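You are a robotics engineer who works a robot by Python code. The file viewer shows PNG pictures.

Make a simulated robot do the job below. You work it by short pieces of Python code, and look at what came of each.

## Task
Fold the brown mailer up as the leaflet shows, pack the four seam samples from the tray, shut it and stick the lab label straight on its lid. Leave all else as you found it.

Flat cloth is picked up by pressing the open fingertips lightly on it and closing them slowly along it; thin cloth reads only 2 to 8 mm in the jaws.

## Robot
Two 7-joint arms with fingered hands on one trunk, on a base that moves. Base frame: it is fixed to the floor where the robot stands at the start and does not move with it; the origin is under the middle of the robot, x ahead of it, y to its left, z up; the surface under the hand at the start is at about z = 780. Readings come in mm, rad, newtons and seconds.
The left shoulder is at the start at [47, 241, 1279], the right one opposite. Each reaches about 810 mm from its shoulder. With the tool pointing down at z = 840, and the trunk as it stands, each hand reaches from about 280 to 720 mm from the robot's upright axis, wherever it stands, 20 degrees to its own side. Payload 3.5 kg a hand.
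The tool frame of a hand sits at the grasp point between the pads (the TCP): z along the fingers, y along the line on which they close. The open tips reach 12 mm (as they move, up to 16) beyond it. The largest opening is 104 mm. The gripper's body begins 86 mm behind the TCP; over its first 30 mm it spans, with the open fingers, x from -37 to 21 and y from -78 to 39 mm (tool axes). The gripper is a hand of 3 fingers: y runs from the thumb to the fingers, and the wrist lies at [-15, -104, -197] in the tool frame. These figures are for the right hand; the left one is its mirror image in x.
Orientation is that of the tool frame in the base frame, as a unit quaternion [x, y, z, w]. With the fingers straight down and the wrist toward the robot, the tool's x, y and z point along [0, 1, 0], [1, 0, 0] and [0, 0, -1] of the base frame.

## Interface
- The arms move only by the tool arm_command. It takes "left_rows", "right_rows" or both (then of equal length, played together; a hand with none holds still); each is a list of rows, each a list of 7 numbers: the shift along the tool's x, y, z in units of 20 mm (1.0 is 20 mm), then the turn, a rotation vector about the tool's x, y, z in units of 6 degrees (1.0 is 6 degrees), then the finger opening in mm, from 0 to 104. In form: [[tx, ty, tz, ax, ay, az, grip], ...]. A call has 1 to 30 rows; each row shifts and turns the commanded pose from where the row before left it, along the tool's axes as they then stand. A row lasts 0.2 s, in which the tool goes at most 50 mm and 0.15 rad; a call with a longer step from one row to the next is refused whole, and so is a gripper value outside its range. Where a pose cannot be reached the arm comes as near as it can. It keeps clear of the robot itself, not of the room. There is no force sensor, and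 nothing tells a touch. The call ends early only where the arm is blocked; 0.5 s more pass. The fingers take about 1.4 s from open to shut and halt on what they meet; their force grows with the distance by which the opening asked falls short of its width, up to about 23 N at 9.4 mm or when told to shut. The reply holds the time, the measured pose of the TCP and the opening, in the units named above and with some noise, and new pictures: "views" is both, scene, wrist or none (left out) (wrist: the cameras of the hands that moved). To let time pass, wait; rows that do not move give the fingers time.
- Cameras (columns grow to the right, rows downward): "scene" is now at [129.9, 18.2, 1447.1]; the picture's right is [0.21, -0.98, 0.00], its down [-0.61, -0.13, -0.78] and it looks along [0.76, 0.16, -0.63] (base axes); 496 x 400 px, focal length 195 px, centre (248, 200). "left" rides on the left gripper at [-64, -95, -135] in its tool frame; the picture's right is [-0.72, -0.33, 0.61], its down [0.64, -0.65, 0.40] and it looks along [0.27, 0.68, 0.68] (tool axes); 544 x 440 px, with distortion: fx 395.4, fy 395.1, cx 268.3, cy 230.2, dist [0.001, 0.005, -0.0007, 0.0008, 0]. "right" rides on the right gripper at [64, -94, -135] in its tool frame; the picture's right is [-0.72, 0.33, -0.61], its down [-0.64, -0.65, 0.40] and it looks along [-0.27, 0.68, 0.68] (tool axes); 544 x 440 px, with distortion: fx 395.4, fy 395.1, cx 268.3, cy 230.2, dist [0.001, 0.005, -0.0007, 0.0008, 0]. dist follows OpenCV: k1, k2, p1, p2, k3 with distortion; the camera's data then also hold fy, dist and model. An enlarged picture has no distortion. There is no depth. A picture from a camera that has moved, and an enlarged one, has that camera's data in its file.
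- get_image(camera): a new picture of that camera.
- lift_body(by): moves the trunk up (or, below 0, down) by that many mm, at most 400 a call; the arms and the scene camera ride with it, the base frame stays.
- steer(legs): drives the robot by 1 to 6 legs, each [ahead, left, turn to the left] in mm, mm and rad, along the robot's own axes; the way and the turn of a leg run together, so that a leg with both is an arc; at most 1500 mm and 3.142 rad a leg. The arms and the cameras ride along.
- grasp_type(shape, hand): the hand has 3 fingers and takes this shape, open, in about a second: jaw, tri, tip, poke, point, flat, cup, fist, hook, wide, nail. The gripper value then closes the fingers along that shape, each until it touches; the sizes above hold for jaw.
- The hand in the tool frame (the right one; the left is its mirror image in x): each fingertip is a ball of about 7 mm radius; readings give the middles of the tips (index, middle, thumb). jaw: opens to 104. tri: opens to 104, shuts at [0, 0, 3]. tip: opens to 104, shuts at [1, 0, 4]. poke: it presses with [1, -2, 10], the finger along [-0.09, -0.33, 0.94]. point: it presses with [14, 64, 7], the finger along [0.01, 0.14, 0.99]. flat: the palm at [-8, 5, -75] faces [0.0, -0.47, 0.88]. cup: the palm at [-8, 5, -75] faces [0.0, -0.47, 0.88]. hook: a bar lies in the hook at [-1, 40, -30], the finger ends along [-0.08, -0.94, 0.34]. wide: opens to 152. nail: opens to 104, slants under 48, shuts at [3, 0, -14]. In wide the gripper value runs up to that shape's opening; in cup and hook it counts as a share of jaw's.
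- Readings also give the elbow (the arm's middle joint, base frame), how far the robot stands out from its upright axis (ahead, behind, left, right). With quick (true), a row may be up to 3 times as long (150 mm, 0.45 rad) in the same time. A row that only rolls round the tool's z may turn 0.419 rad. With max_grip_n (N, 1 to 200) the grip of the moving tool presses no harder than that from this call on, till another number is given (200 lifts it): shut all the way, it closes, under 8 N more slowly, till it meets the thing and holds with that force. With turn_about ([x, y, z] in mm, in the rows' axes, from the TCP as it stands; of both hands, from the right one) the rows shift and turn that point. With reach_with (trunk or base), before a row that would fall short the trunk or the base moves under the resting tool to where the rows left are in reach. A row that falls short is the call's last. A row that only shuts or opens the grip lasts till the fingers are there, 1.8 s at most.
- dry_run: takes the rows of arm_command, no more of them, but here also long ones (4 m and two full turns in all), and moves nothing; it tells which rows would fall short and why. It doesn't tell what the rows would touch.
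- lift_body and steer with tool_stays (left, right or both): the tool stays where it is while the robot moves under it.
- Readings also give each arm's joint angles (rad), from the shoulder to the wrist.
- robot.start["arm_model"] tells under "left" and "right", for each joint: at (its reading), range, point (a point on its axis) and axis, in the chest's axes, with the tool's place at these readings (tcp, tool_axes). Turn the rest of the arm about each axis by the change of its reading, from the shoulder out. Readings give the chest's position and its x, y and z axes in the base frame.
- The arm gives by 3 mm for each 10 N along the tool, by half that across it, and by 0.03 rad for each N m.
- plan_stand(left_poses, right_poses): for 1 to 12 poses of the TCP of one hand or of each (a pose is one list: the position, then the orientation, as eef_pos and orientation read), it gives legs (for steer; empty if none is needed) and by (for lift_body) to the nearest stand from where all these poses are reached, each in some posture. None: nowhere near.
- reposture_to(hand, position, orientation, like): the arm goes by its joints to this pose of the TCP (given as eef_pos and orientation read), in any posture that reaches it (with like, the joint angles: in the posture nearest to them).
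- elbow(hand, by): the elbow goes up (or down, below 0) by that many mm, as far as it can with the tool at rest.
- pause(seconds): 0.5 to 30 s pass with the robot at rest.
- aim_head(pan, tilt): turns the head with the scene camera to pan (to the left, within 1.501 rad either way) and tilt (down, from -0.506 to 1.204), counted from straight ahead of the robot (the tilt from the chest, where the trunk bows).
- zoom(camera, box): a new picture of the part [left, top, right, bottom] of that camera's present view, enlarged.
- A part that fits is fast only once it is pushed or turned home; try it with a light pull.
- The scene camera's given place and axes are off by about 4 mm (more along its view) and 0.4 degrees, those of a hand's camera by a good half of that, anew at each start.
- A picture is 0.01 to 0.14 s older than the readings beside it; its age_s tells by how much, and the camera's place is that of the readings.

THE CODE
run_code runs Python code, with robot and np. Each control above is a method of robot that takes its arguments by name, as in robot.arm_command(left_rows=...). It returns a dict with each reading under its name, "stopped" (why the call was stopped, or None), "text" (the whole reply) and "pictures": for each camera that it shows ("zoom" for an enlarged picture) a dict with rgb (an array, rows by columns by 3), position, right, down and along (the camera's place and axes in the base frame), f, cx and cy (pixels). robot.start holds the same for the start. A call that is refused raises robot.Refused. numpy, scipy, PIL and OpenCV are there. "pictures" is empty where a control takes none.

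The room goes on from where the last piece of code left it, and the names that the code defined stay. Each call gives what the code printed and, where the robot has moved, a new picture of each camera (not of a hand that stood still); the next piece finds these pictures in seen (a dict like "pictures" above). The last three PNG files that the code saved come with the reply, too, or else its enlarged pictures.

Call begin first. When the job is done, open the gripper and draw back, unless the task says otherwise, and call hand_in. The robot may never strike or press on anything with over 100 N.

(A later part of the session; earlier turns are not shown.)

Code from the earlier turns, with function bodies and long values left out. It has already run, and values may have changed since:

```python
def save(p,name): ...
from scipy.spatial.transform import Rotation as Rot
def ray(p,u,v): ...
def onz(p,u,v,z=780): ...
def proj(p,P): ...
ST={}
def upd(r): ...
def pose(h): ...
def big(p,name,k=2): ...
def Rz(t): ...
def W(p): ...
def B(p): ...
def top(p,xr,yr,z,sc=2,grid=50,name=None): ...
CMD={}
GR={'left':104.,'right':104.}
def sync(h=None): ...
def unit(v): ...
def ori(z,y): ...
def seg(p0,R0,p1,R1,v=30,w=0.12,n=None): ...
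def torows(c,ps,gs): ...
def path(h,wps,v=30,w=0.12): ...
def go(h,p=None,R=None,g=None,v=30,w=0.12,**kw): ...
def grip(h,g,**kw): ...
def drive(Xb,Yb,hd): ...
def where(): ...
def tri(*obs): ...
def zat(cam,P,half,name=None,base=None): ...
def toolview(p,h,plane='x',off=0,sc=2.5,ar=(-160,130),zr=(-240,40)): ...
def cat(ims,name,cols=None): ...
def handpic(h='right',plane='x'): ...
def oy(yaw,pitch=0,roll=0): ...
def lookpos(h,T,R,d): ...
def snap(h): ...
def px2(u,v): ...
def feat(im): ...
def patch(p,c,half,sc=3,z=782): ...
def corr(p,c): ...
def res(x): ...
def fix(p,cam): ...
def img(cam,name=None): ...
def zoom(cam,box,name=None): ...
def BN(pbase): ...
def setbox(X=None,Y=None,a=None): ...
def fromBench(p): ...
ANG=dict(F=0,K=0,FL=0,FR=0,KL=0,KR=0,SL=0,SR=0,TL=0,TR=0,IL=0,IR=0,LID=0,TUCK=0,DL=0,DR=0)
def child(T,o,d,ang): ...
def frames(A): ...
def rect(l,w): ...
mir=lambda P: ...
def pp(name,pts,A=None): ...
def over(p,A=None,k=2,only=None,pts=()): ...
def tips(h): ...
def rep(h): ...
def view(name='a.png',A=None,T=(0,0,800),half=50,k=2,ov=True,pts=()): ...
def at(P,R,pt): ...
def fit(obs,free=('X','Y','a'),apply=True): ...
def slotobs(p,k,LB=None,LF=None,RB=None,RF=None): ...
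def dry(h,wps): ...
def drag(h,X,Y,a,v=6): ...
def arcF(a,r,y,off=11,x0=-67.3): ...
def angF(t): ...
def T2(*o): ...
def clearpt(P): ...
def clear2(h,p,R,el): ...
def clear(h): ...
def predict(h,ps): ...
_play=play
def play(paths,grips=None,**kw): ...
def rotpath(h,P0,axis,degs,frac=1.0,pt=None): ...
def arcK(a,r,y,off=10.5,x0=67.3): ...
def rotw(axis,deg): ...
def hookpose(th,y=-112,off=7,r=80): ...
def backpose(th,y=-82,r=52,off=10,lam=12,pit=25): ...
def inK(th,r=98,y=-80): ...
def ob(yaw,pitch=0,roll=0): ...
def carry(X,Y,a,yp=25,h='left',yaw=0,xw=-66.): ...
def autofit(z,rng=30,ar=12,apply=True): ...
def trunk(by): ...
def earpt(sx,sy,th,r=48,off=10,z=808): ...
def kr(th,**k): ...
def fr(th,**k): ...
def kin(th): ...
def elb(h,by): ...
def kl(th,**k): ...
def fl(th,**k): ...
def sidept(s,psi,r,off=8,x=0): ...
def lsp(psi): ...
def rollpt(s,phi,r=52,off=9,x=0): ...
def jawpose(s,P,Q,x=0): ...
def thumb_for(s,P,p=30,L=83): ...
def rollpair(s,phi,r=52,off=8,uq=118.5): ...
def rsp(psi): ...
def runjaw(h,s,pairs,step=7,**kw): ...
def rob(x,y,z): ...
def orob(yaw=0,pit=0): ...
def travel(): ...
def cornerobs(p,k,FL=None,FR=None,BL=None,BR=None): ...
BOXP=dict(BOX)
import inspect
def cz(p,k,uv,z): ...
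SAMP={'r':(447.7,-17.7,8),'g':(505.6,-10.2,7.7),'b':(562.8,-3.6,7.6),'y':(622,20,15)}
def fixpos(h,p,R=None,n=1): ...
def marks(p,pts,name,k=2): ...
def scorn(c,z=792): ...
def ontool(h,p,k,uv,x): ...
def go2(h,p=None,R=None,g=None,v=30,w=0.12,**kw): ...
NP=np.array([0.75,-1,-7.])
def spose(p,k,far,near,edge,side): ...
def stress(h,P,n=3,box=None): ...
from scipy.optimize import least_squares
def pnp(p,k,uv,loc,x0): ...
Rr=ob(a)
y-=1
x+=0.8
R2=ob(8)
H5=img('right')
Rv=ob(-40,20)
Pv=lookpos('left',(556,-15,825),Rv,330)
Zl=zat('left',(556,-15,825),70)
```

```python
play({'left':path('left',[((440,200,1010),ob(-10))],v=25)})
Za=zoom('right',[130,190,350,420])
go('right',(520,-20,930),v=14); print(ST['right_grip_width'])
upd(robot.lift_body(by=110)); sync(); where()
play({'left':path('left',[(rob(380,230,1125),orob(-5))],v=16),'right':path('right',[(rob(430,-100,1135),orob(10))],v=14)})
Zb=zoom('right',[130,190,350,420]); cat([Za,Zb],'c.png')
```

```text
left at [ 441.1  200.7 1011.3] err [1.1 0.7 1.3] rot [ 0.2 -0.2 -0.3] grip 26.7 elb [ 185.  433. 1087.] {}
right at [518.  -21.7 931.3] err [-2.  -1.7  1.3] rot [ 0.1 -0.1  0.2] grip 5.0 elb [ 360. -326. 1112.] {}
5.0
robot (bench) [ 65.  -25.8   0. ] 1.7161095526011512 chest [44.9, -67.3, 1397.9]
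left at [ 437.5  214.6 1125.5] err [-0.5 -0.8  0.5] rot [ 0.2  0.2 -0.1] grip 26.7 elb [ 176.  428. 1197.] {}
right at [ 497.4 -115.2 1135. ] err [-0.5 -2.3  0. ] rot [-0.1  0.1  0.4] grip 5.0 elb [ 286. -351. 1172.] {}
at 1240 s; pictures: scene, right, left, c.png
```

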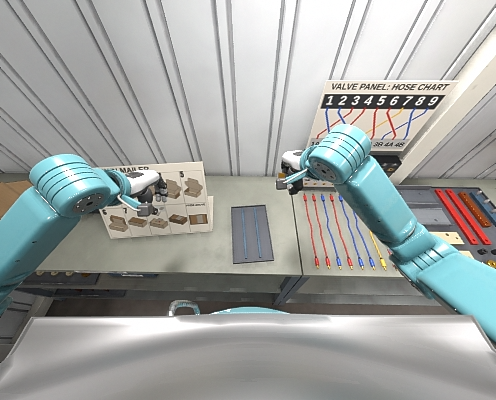

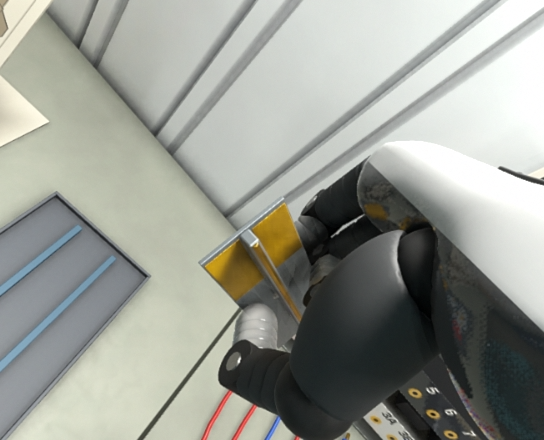

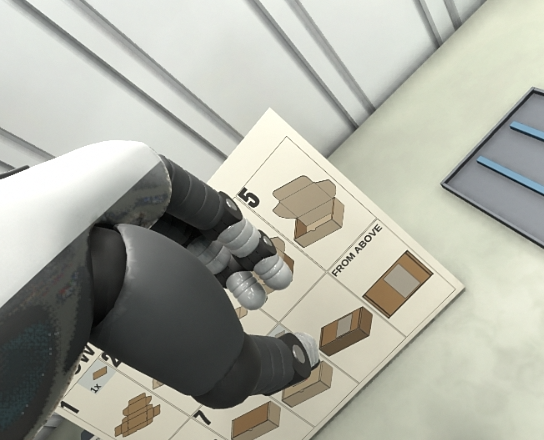

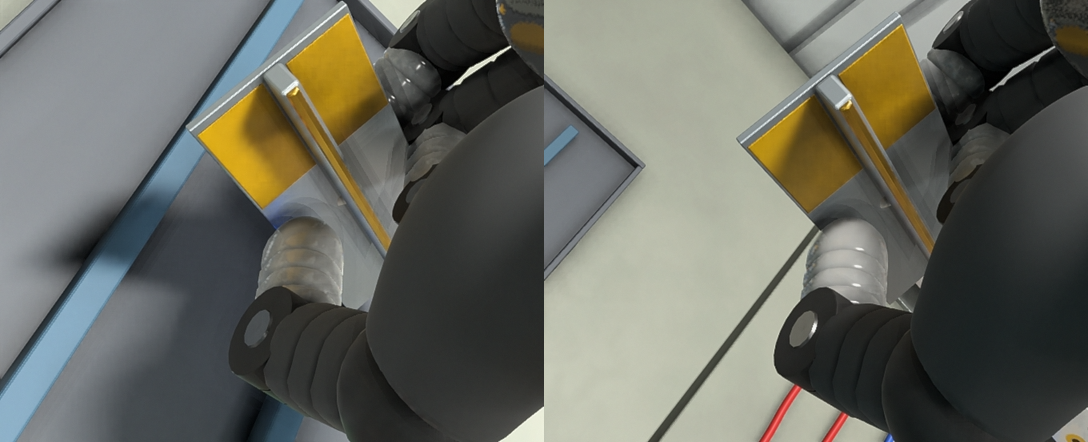

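```python
drive(75,560,25.5); drive(100,645,25.5)
setbox(**BOXP)
play({'right':path('right',[((-25,-10,1050),oy(3))],v=20),'left':path('left',[((-30,215,1125),oy(-20))],v=25)})
upd(robot.lift_body(by=-125)); sync(); rep('left'); rep('right')
go('right',(-10,0,890),oy(0),v=12)
upd(robot.aim_head(pan=0.2,tilt=0.95))
H=img('right'); big(H,'h.png',2)
```

```text
robot (bench) [ 78.8 560.7   0. ] 24.80630869637333 chest [416.9, 387.2, 1397.4]
robot (bench) [ 98.  645.1   0. ] 26.06681584566114 chest [486.3, 441.4, 1397.5]
right at [ -25.8   -9.1 1052.5] err [-0.8  0.9  2.5] rot [0.2 0.2 0.1] grip 5.0 elb [ 408.  574. 1195.] {}
left at [ -29.4  213.1 1123.7] err [ 0.6 -1.9 -1.3] rot [-0.  -0.2 -0.1] grip 26.7 elb [ -28. 1121. 1235.] {}
left at [ -29.8  214.  1000.6] err [0. 0. 0.] rot [0. 0. 0.] grip 26.7 elb [ -29. 1139. 1123.] {'cab': 43}
right at [-27.2  -9.4 927.4] err [0. 0. 0.] rot [0. 0. 0.] grip 5.5 elb [ 353.  593. 1027.] {}
right at [-10.1  -3.  889.4] err [-0.1 -3.  -0.6] rot [-0.2 -0.2 -0.2] grip 5.5 elb [ 369.  597. 1036.] {}
at 1254 s; pictures: scene, right, left, h.png
```

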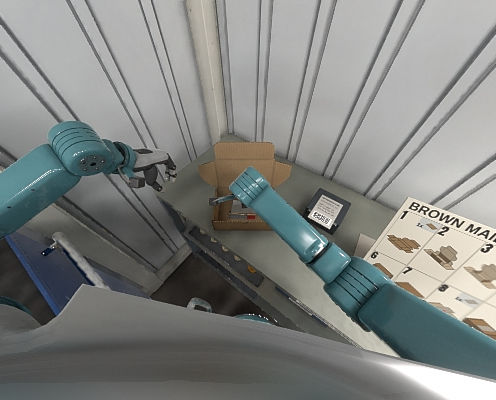

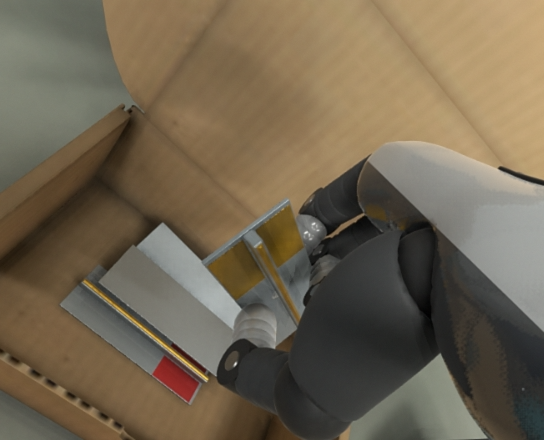

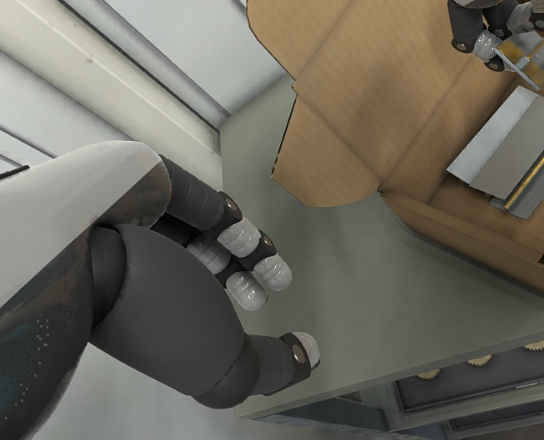

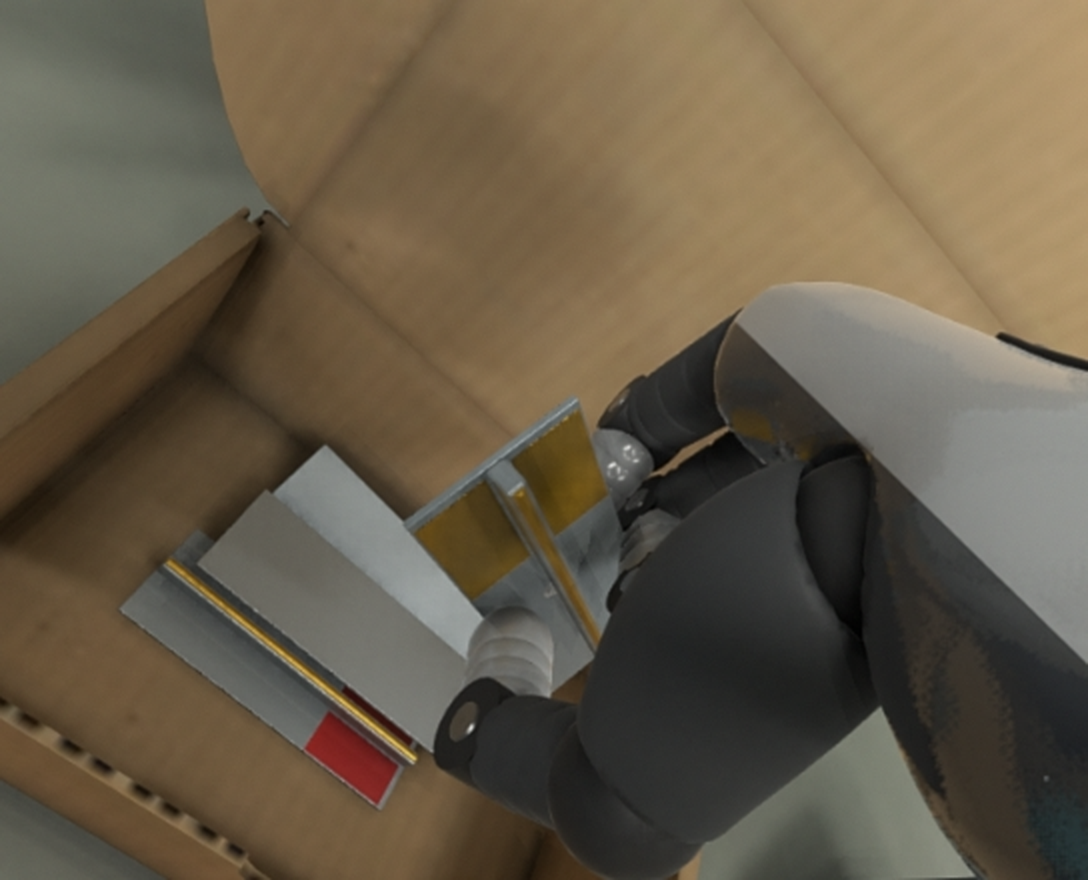

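```python
def pnp2(p,k,uv,loc,x0,out):
    uv=np.array(uv,float)/k-0.5; loc=np.array(loc,float)
    def f(q): return (proj(p,W(Rot.from_rotvec(q[3:]).apply(loc)+q[:3]))-uv).ravel()
    r=least_squares(f,x0); print('res',np.abs(r.fun).max().round(2)); return Rot.from_rotvec(r.x[3:]).apply(np.array(out,float))+r.x[:3]
Py=pnp2(H,2,[(408,527),(578,402),(470,600),(607,492)],[(-17,50,0),(17,50,0),(-16,19,0),(16,19,0)],[-10,0,910,0.7,-0.4,0],[(-17,50,0),(17,50,0),(17,-50,0),(-17,-50,0),(0,0,0)]); print(Py,tips('right'))
marks(H,Py,'h.png')
```

```text
res 1.45
[[-33.9  38.3 924.4]
 [ -8.7  30.9 945.9]
 [ 22.9 -41.1 884.1]
 [ -2.4 -33.7 862.6]
 [ -5.5  -1.4 904.2]] [[ -2.2   1.2 903.8]
 [-13.  -11.6 946.2]
 [-23.3   0.6 904. ]]
at 1254 s; pictures: h.png
```

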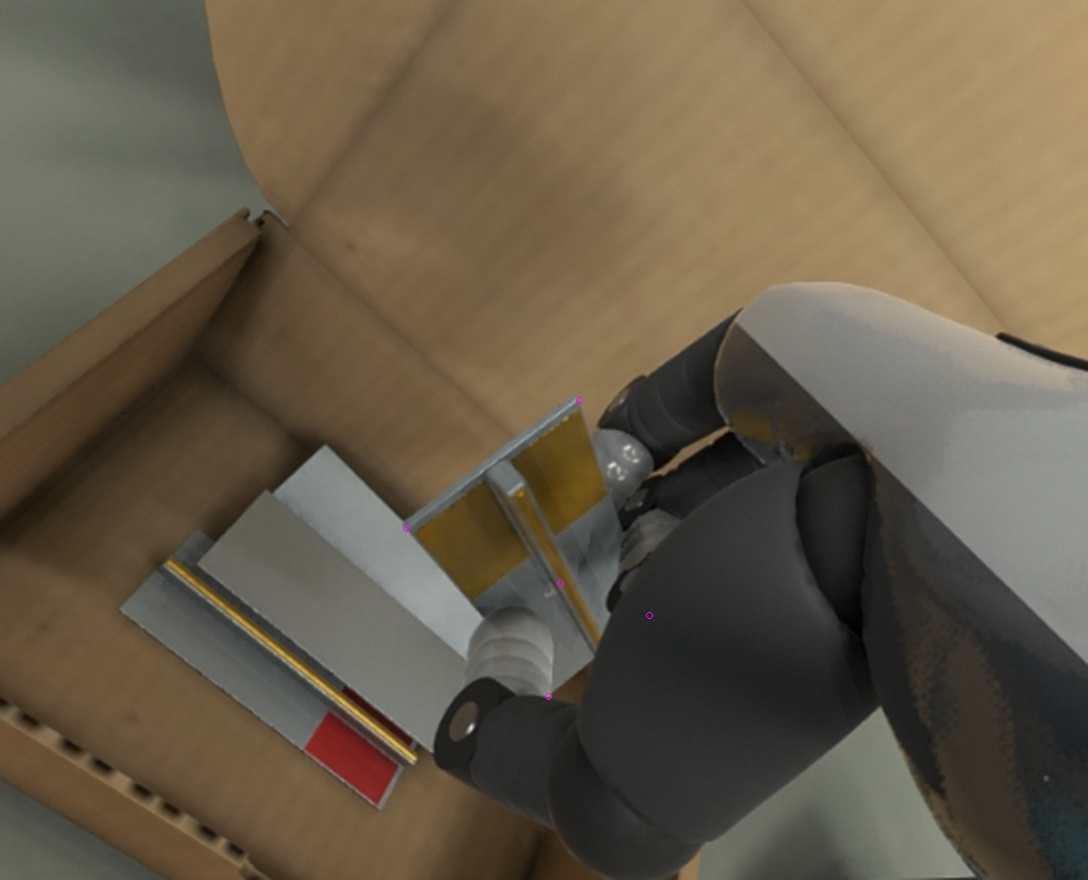

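```python
P0,R0=pose('right'); Yt=R0.inv().apply(W(Py)-P0)
Rg=oy(-12,0,-22)
C=np.array([B(W((12,5,850))+Rg.apply(t)) for t in Yt]); print(C)
zt=850-(C[:,2].min()-797); print(zt)
if dry('right',[((5,5,880),Rg),((12,5,zt),Rg)]):
    go('right',(5,5,875),Rg,v=10,w=0.08); sync('right')
    go('right',(12,5,zt),Rg,v=8)
    H=img('right'); big(H,'h.png',2)
```

```text
[[ -0.1  60.1 867. ]
 [ 24.9  55.9 889.7]
 [ 36.6 -38.6 859.2]
 [ 11.6 -34.4 836.5]
 [ 18.2  10.7 863.1]]
810.5076127407056
right hand would fall short: row 1, 2 (row 1: the arm would meet the robot's body; short by 6.0 mm and 0.14 rad; the last pose is in reach with the trunk moved by -150.0 mm; with reach_with the robot looks for a place from which the rows are in reach)
at 1254 s; pictures: scene
```

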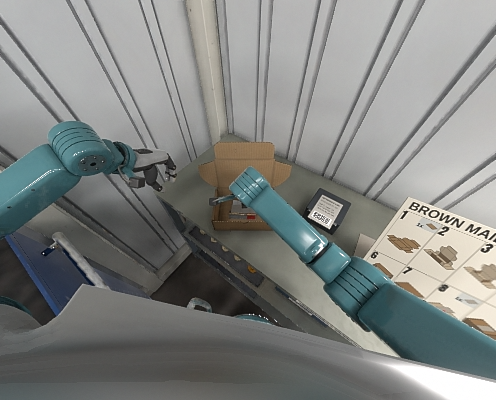

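```python
for rl,yw in ((-15,-8),(-12,0),(-8,0),(-4,0),(0,0)):
    Rg=oy(yw,0,rl); C=np.array([B(W((12,0,850))+Rg.apply(t)) for t in Yt]); zt=850-(C[:,2].min()-797)
    print(rl,yw,zt,end=' ')
    if dry('right',[((5,0,880),Rg),((12,0,zt),Rg)]): break
print(C)
go('right',(5,0,875),Rg,v=10,w=0.08); sync('right')
go('right',(12,0,zt),Rg,v=8)
H=img('right'); big(H,'h.png',2)
```

```text
-15 -8 815.114958494087 right hand would fall short: row 2 (row 2: joint 2 at its end (1 is at the shoulder); short by 15.0 mm and 0.0 rad; the last pose is in reach with the trunk moved by -100.0 mm; with reach_with the robot looks for a place from which the rows are in reach)
-12 0 817.0107396456448 every row is in reach
[[-11.3  47.7 875.7]
 [ 14.   44.8 898.2]
 [ 45.1 -38.6 852.5]
 [ 19.8 -35.7 830. ]
 [ 16.9   4.5 864.1]]
right at [  5.7   1.8 874.2] err [ 0.7  1.8 -0.8] rot [-0.2 -0.  -0.2] grip 5.5 elb [ 379.  637. 1071.] {}
right at [ 11.5  -2.  817.2] err [-0.5 -2.   0.2] rot [-0.2 -0.2 -0.2] grip 5.1 elb [ 385.  645. 1087.] {}
at 1257 s; pictures: scene, right, h.png
```

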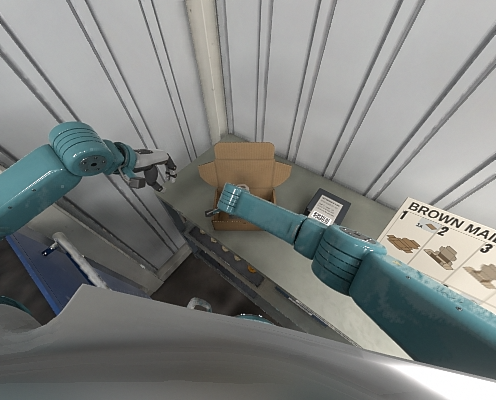

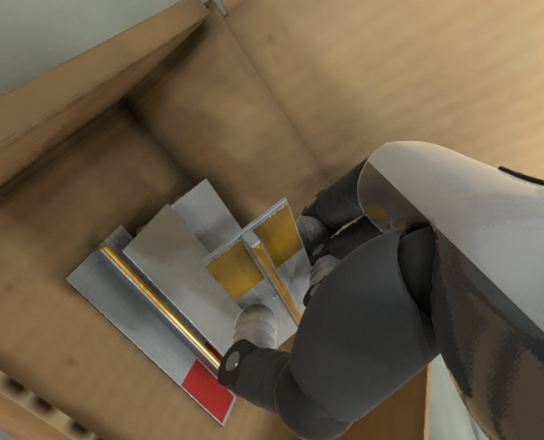

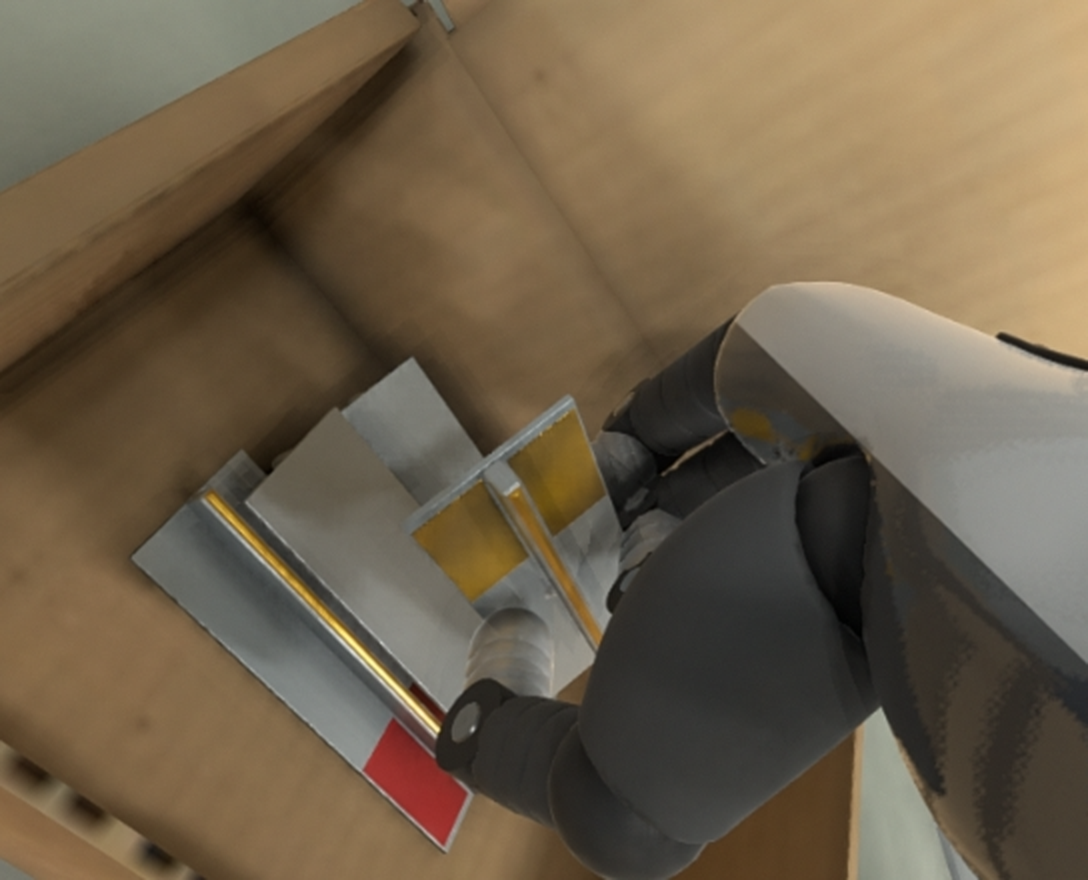

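```python
go2('right',(10,0,zt-9),Rg,v=3)
_play({'right':[CMD['right']]*8},{'right':list(np.linspace(8,46,8))},max_grip_n=200)
H=img('right'); big(H,'h.png',2)
```

```text
right at [ 10.7  -2.2 808.6] err [ 0.7 -2.2  0.6] rot [-0.2 -0.  -0.2] grip 5.1 elb [ 385.  648. 1090.] {}
right at [ 10.6  -2.1 808.6] err [ 0.6 -2.1  0.6] rot [-0.2 -0.  -0.2] grip 45.3 elb [ 385.  648. 1090.] {}
at 1261 s; pictures: scene, right, h.png
```

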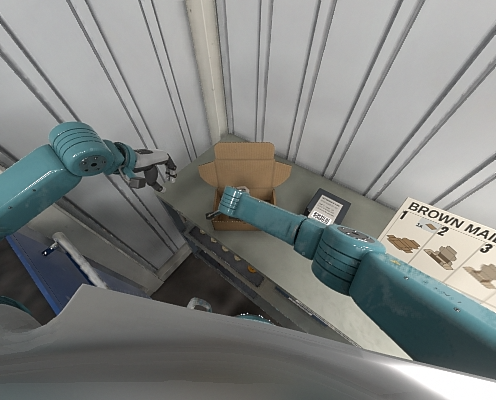

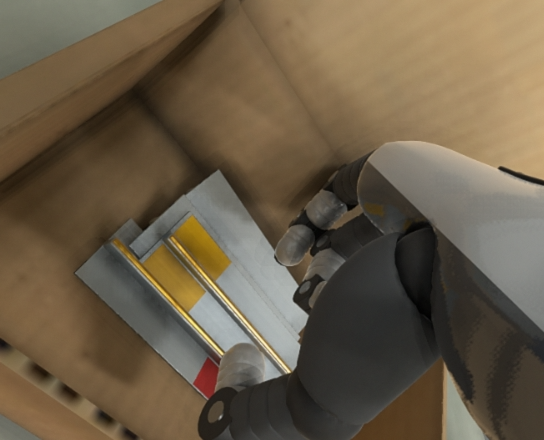

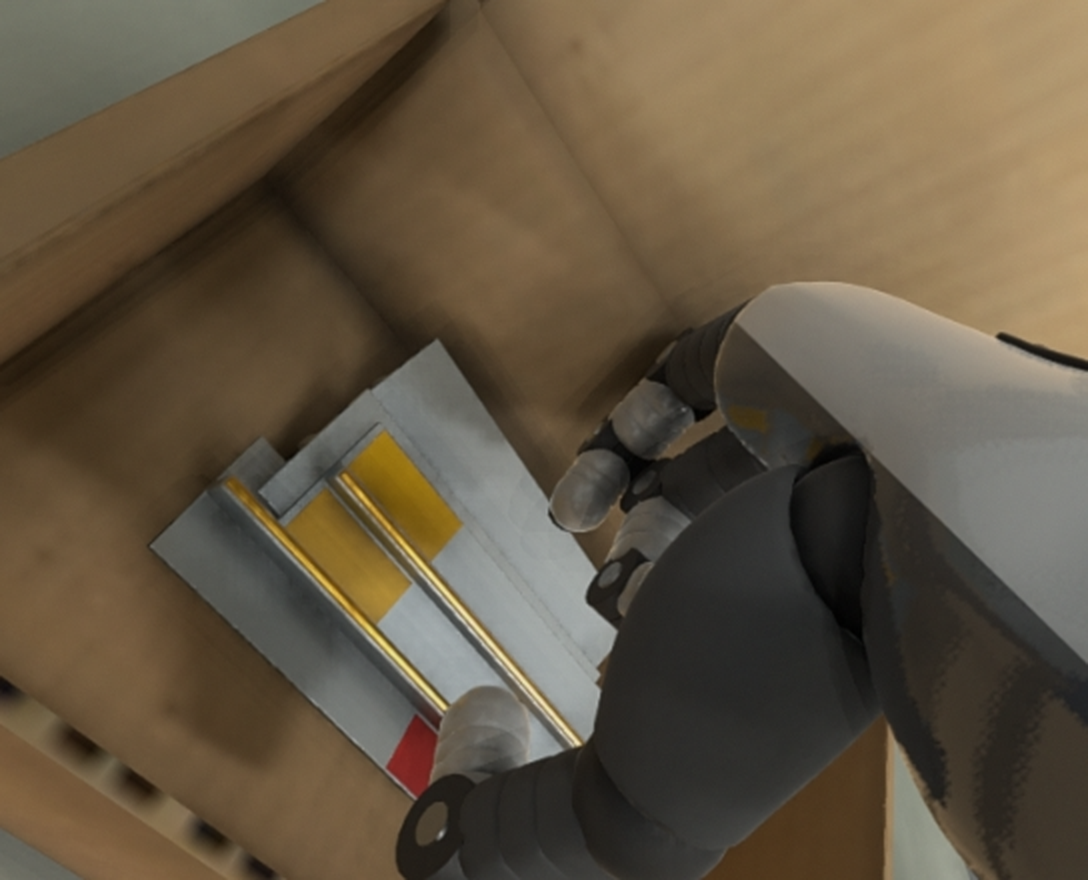

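```python
go('right',(3,0,890),Rg,v=12,g=30)
play({'right':path('right',[((-30,-40,1000),oy(5)),((-70,-170,1040),oy(10))],v=25)})
elb('left',40)
Z=view('a.png',T=(20,0,870),half=75)
Z2=view('b.png',T=(0,0,800),half=40,ov=False)
print(ANG)
```

```text
right at [  2.9  -1.  888.7] err [-0.1 -1.  -1.3] rot [-0.2 -0.  -0.2] grip 30.2 elb [ 434.  638. 1118.] {}
right at [ -70.8 -171.4 1040.3] err [-0.8 -1.4  0.3] rot [-0.2 -0.1  0.2] grip 30.8 elb [ 531.  418. 1168.] {}
left at [-31.5 212.7 999.9] err [-1.7 -1.3 -0.7] rot [0.  0.2 0. ] grip 26.7 elb [ -32. 1155. 1169.] {}
{'F': 90, 'K': np.float64(84.5711835073534), 'FL': 87, 'FR': 87, 'KL': 87, 'KR': 87, 'SL': 90, 'SR': 90, 'TL': 90, 'TR': 90, 'IL': 90, 'IR': 90, 'LID': 0, 'TUCK': 0, 'DL': 0, 'DR': 0}
at 1267 s; pictures: scene, right, a.png, b.png
```

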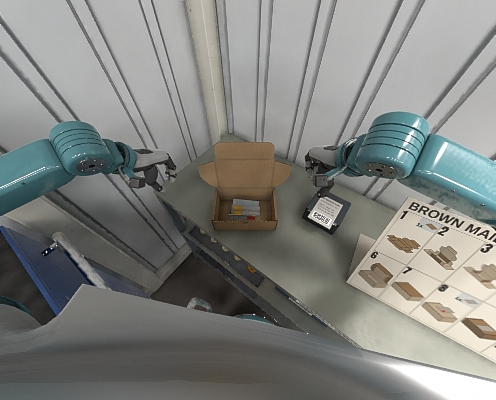

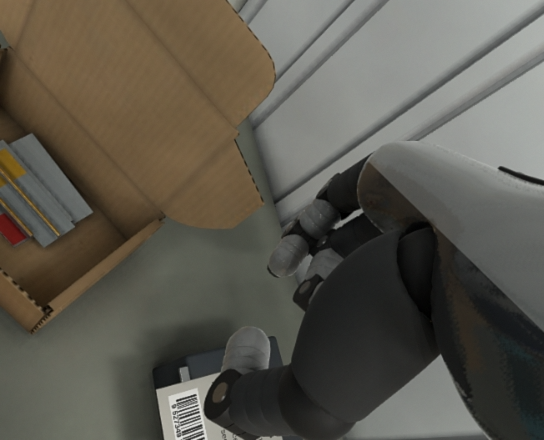

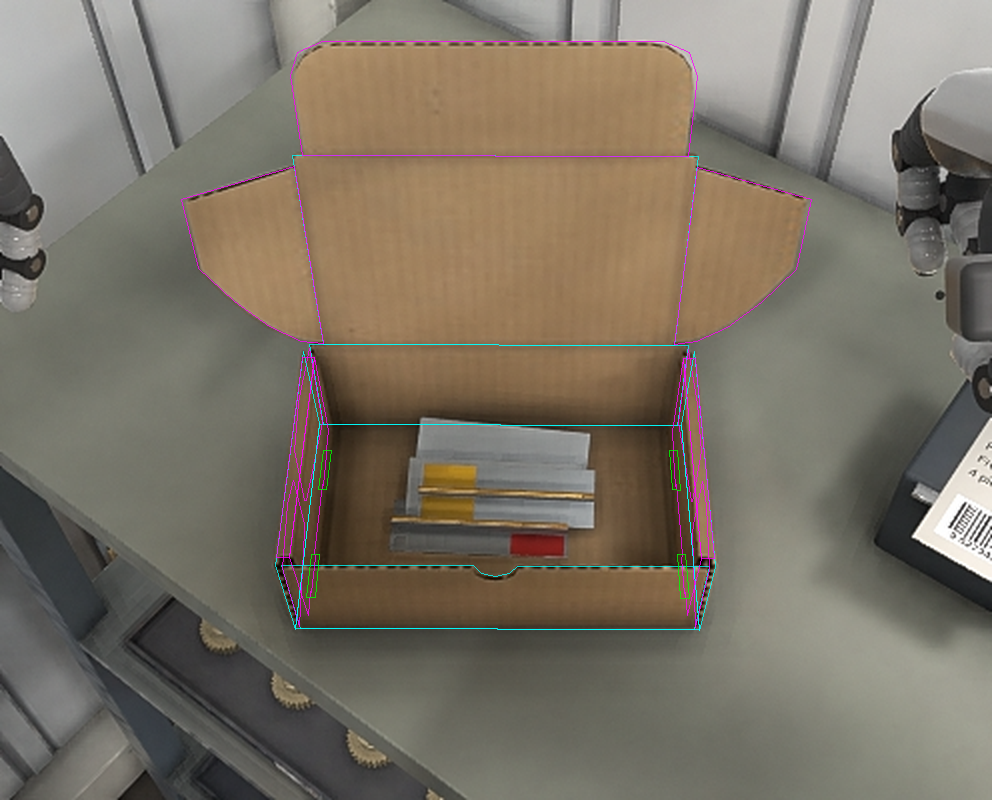

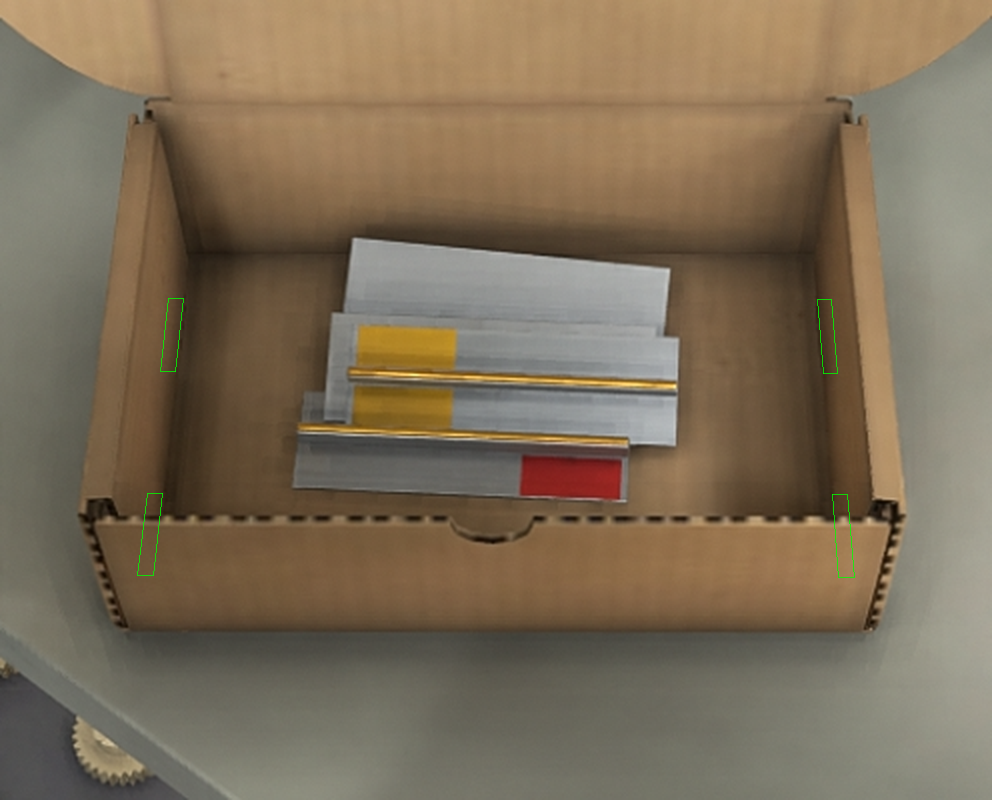

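```python
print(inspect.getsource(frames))
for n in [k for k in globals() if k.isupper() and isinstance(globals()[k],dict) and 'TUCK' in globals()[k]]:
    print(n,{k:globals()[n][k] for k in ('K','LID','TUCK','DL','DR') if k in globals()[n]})
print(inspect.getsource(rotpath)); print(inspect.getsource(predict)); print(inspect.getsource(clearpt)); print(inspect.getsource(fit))
print(pp('LID',[(0,0),(129.5,98),(129.5,-98)]),pp('DL',[(0,0),(59,-103),(59,-60)]),pp('DR',[(0,0),(59,103)]),pp('TUCK',[(63,0)]))
```

```text
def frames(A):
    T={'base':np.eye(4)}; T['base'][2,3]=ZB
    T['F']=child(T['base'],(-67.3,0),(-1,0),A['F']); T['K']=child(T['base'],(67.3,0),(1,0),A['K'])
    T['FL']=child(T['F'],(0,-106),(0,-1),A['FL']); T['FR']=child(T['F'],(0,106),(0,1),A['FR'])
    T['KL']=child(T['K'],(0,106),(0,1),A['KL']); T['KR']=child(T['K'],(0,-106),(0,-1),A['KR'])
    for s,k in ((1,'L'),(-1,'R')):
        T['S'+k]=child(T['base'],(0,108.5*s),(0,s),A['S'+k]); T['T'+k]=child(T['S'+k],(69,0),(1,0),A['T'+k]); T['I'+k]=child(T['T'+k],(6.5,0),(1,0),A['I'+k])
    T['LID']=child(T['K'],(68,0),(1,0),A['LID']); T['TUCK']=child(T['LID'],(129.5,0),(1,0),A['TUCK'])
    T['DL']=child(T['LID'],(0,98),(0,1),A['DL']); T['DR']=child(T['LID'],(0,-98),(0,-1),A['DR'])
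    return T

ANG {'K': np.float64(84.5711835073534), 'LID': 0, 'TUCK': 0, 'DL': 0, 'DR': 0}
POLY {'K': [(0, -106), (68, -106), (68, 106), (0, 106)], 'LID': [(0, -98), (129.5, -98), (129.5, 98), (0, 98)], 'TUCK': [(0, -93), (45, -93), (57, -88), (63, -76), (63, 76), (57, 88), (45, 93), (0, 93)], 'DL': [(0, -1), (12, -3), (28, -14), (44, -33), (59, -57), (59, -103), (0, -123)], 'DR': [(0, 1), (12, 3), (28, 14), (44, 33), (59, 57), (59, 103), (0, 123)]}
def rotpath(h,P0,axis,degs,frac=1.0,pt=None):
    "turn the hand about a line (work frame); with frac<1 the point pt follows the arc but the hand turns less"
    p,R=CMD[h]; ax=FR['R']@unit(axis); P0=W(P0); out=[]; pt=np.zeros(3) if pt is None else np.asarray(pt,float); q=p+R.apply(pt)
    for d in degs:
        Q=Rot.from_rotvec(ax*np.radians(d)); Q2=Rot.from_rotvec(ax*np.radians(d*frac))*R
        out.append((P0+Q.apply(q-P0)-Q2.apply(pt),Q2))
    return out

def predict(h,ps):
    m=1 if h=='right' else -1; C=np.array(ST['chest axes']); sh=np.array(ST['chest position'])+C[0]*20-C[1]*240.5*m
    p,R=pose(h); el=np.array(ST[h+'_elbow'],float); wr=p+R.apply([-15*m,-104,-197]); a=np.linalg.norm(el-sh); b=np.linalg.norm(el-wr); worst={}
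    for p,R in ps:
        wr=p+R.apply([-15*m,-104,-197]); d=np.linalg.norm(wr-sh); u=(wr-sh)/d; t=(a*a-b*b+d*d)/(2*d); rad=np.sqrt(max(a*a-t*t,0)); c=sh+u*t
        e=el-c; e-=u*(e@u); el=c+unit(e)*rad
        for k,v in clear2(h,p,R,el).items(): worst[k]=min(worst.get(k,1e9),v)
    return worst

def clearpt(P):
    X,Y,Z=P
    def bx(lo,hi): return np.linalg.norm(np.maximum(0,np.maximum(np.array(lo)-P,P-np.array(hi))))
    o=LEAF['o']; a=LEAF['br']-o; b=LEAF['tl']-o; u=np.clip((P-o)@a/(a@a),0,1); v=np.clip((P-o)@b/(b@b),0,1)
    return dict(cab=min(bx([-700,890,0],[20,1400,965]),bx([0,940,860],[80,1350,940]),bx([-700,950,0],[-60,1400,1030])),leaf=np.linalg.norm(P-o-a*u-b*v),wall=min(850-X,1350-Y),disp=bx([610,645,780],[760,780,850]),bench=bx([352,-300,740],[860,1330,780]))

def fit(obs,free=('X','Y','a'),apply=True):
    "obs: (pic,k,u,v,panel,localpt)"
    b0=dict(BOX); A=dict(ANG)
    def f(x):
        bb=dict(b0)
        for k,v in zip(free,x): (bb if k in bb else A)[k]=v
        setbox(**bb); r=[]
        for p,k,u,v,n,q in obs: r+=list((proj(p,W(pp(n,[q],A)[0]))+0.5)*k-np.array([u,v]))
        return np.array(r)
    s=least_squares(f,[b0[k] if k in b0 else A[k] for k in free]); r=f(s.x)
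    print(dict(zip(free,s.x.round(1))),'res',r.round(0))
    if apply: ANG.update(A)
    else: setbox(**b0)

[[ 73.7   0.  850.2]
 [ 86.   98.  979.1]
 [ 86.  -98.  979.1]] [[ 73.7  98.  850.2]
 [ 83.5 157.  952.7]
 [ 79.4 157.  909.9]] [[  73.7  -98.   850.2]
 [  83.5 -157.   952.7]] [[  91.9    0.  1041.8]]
at 1267 s; pictures: none, as the robot has not moved
```

```python
for h in ('left','right'):
    upd(robot.grasp_type(shape='jaw',hand=h)); GR[h]=104
sync(); _play({'left':[CMD['left']],'right':[CMD['right']]},{'left':36,'right':36},max_grip_n=200)
HG=np.array([73.7,0,850.2])
def uu(a): a=np.radians(a); return np.array([-np.sin(a),0,np.cos(a)])
def tuckpt(phi,th,r,y=0,off=0): return HG+129.5*uu(phi)+r*uu(phi+th)+off*uu(phi+th-90)+np.array([0,y,0])
PT=np.array([0,0,3.5])
def tpose(phi,th,p,r=44,y=0,yaw=0):
    R=oy(yaw,p); return (at(tuckpt(phi,th,r,y),R,PT),R)
for h,y in (('left',0),('right',0)):
    print(h); wps=[((90,y,1085),oy(0))]+[tpose(-5,th,p,y=y) for th,p in ((0,0),(20,30),(40,50),(60,65),(80,80),(95,88),(105,92))]
    dry(h,wps); print({k:int(v) for k,v in predict(h,path(h,wps)).items()})
where()
```

```text
left at [-31.3 212.6 999.8] err [0. 0. 0.] rot [0. 0. 0.] grip 34.5 elb [ -32. 1160. 1167.] {}
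right at [ -70.7 -171.6 1040.2] err [0. 0. 0.] rot [0. 0. 0.] grip 36.4 elb [ 531.  422. 1172.] {}
left
every row is in reach
{'cab': 93, 'leaf': 261, 'wall': 127, 'disp': 141, 'bench': 25}
right
right hand would fall short: row 8 (row 8: the arm is stretched; short by 7.0 mm and 0.052 rad; the last pose is in reach with the trunk moved by -100.0 mm; with reach_with the robot looks for a place from which the rows are in reach)
{'cab': 247, 'leaf': 116, 'wall': 239, 'disp': 184, 'bench': 25}
robot (bench) [ 98.  645.6   0. ] 26.06681584566114 chest [506.6, 436.2, 1272.6]
at 1271 s; pictures: scene, right, left
```

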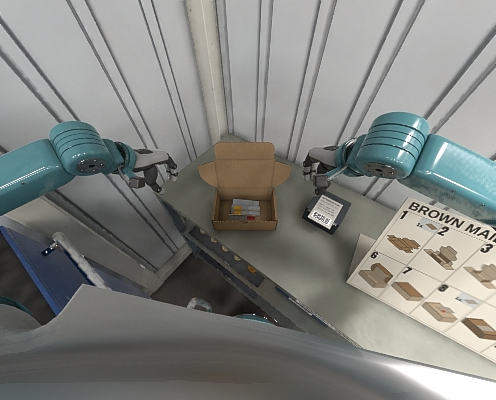

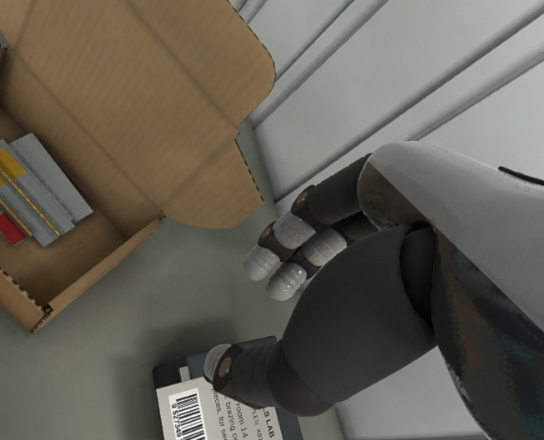

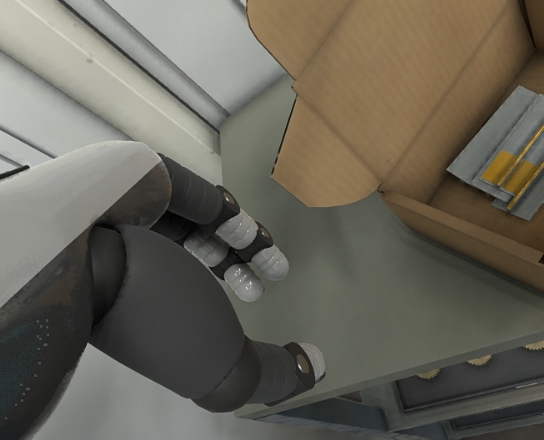

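```python
Rv=oy(50,22); Pv=lookpos('right',(40,0,930),Rv,400); print(Pv,BN(W(Pv)))
go('right',Pv,Rv,v=25)
play({'left':path('left',[((-10,150,1085),oy(-10)),((88,0,1085),oy(0,5))],v=25)}); sync('left')
p,R=tpose(-5.4,0,5); go('left',p,R,v=8)
def both(name='c.png',T=(40,0,930),hs=60,hr=150):
    a=zat('scene',T,hs); b=zat('right',T,hr); cat([over(a,k=1),over(b,k=1)],name); return a,b
H=img('right'); over(H,k=2).save('h.png')
```

```text
[ -22.2 -232.  1019.7] [ 616.6  753.7 1019.7]
right at [ -20.9 -231.2 1019.8] err [1.3 0.8 0.1] rot [-0.2  0.3 -0. ] grip 36.4 elb [ 507.  330. 1166.] {}
left at [  88.4    0.6 1084.4] err [ 0.4  0.6 -0.6] rot [0.1 0.5 0.2] grip 33.8 elb [ 240. 1066. 1145.] {}
left at [  88.     0.8 1026.9] err [-1.7  0.8  0.5] rot [ 0.1 -0.1  0.2] grip 33.8 elb [ 224. 1066. 1117.] {}
at 1278 s; pictures: scene, right, left, h.png
```

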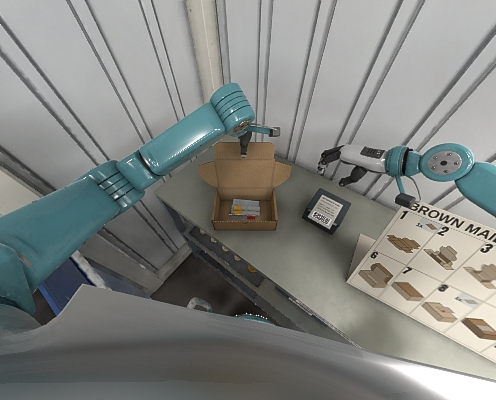

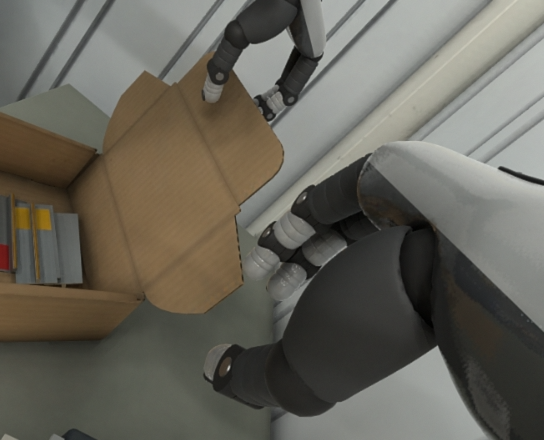

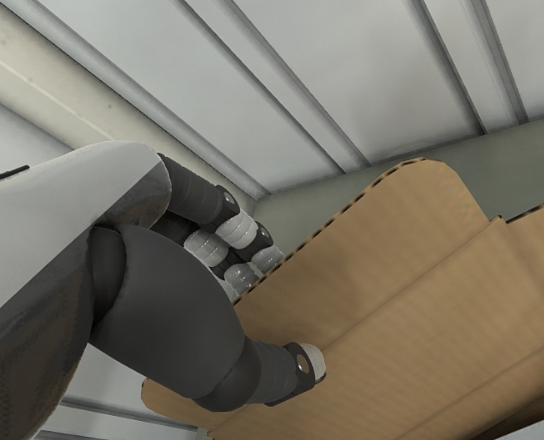

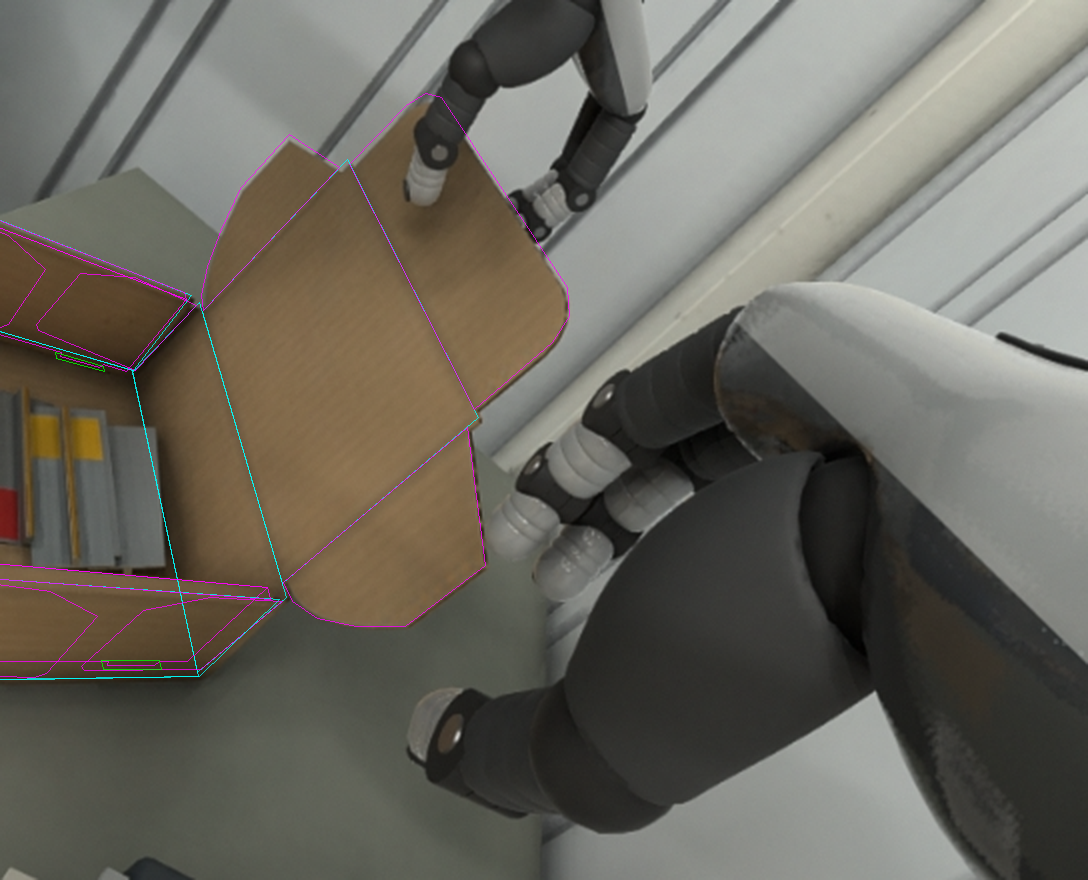

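```python
p,R=tpose(-5.4,0,5,r=41); go('left',p+np.array([1,0,0]),R,v=3)
_play({'left':[CMD['left']]},{'left':0},max_grip_n=14)
wps=[tpose(ph,th,p,r=41) for ph,th,p in ((-3,4,15),(-2,10,24),(-2,18,32),(-3,26,38),(-3,35,45))]
play({'left':path('left',wps,v=6,w=0.06)})
A=dict(ANG,LID=2.4,TUCK=35)
H=img('right'); over(H,A,k=2).save('h.png')
```

```text
left at [  87.5    0.1 1024.3] err [-2.9  0.1  0.9] rot [ 0.1 -0.1  0.2] grip 33.8 elb [ 225. 1062. 1119.] {}
left at [  88.5   -0.8 1023.4] err [-1.9 -0.8 -0. ] rot [ 0.1 -0.1  0.2] grip 0.0 elb [ 225. 1062. 1116.] {}
left at [  54.7   -0.9 1019.7] err [-1.6 -0.9  2.9] rot [ 0.2 -0.6 -0.4] grip 0.0 elb [ 159. 1066. 1065.] {}
at 1284 s; pictures: scene, left, h.png
```

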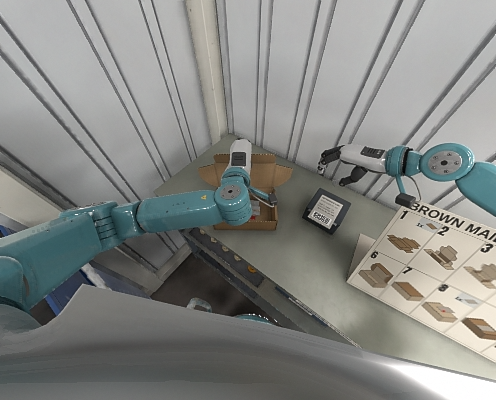

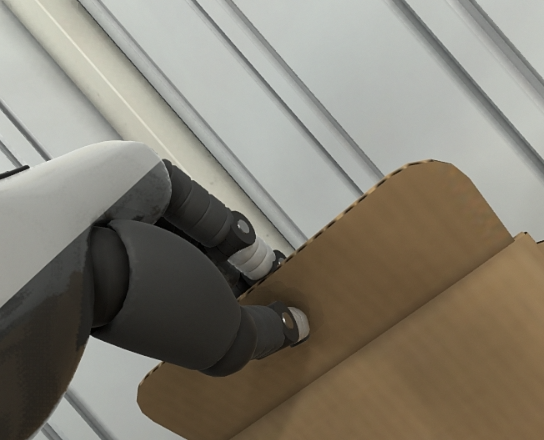

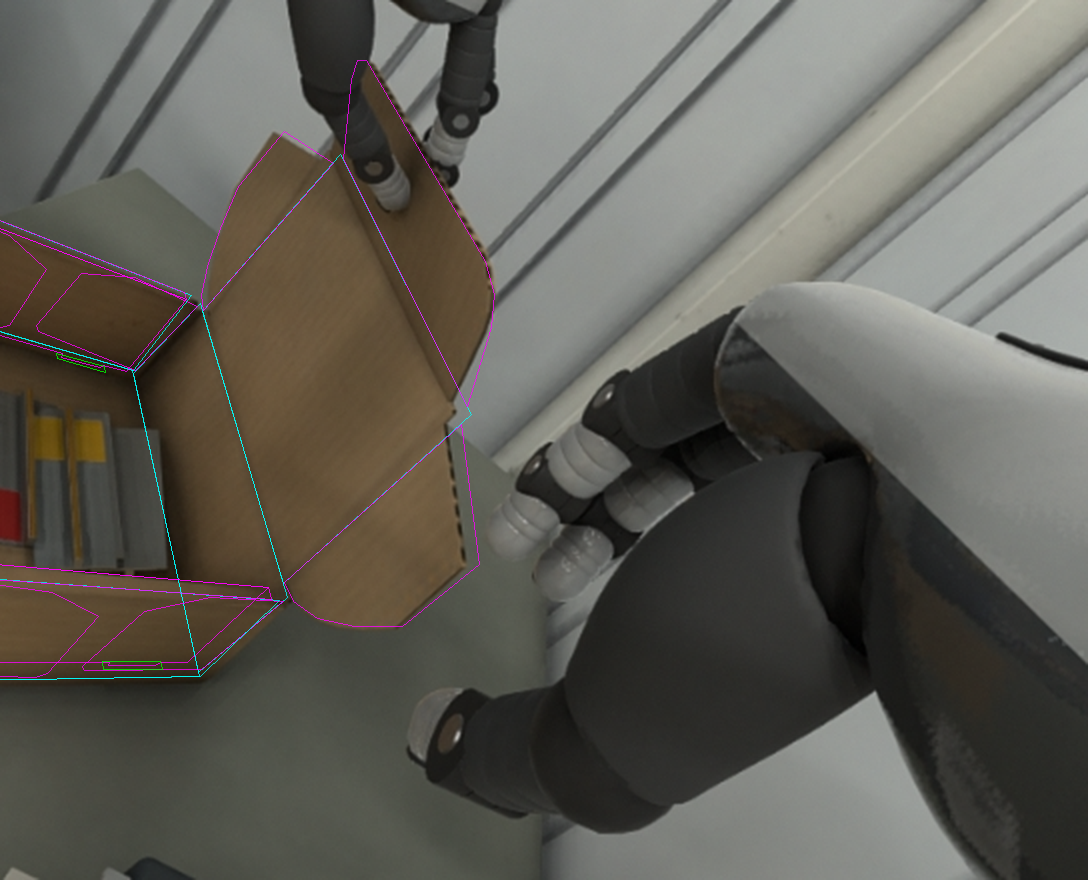

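```python
wps=[tpose(ph,th,p,r=41) for ph,th,p in ((-3,45,54),(-3,55,62),(-3,65,70),(-3,75,77))]
play({'left':path('left',wps,v=6,w=0.06)})
A=dict(ANG,LID=2.4,TUCK=75)
H=img('right'); over(H,A,k=2).save('h.png')
```

```text
left at [ 35.8  -1.5 996.5] err [-2.3 -1.5  3.5] rot [-0.6 -0.5 -0.4] grip 0.0 elb [ 151. 1034. 1035.] {}
at 1287 s; pictures: scene, left, h.png
```

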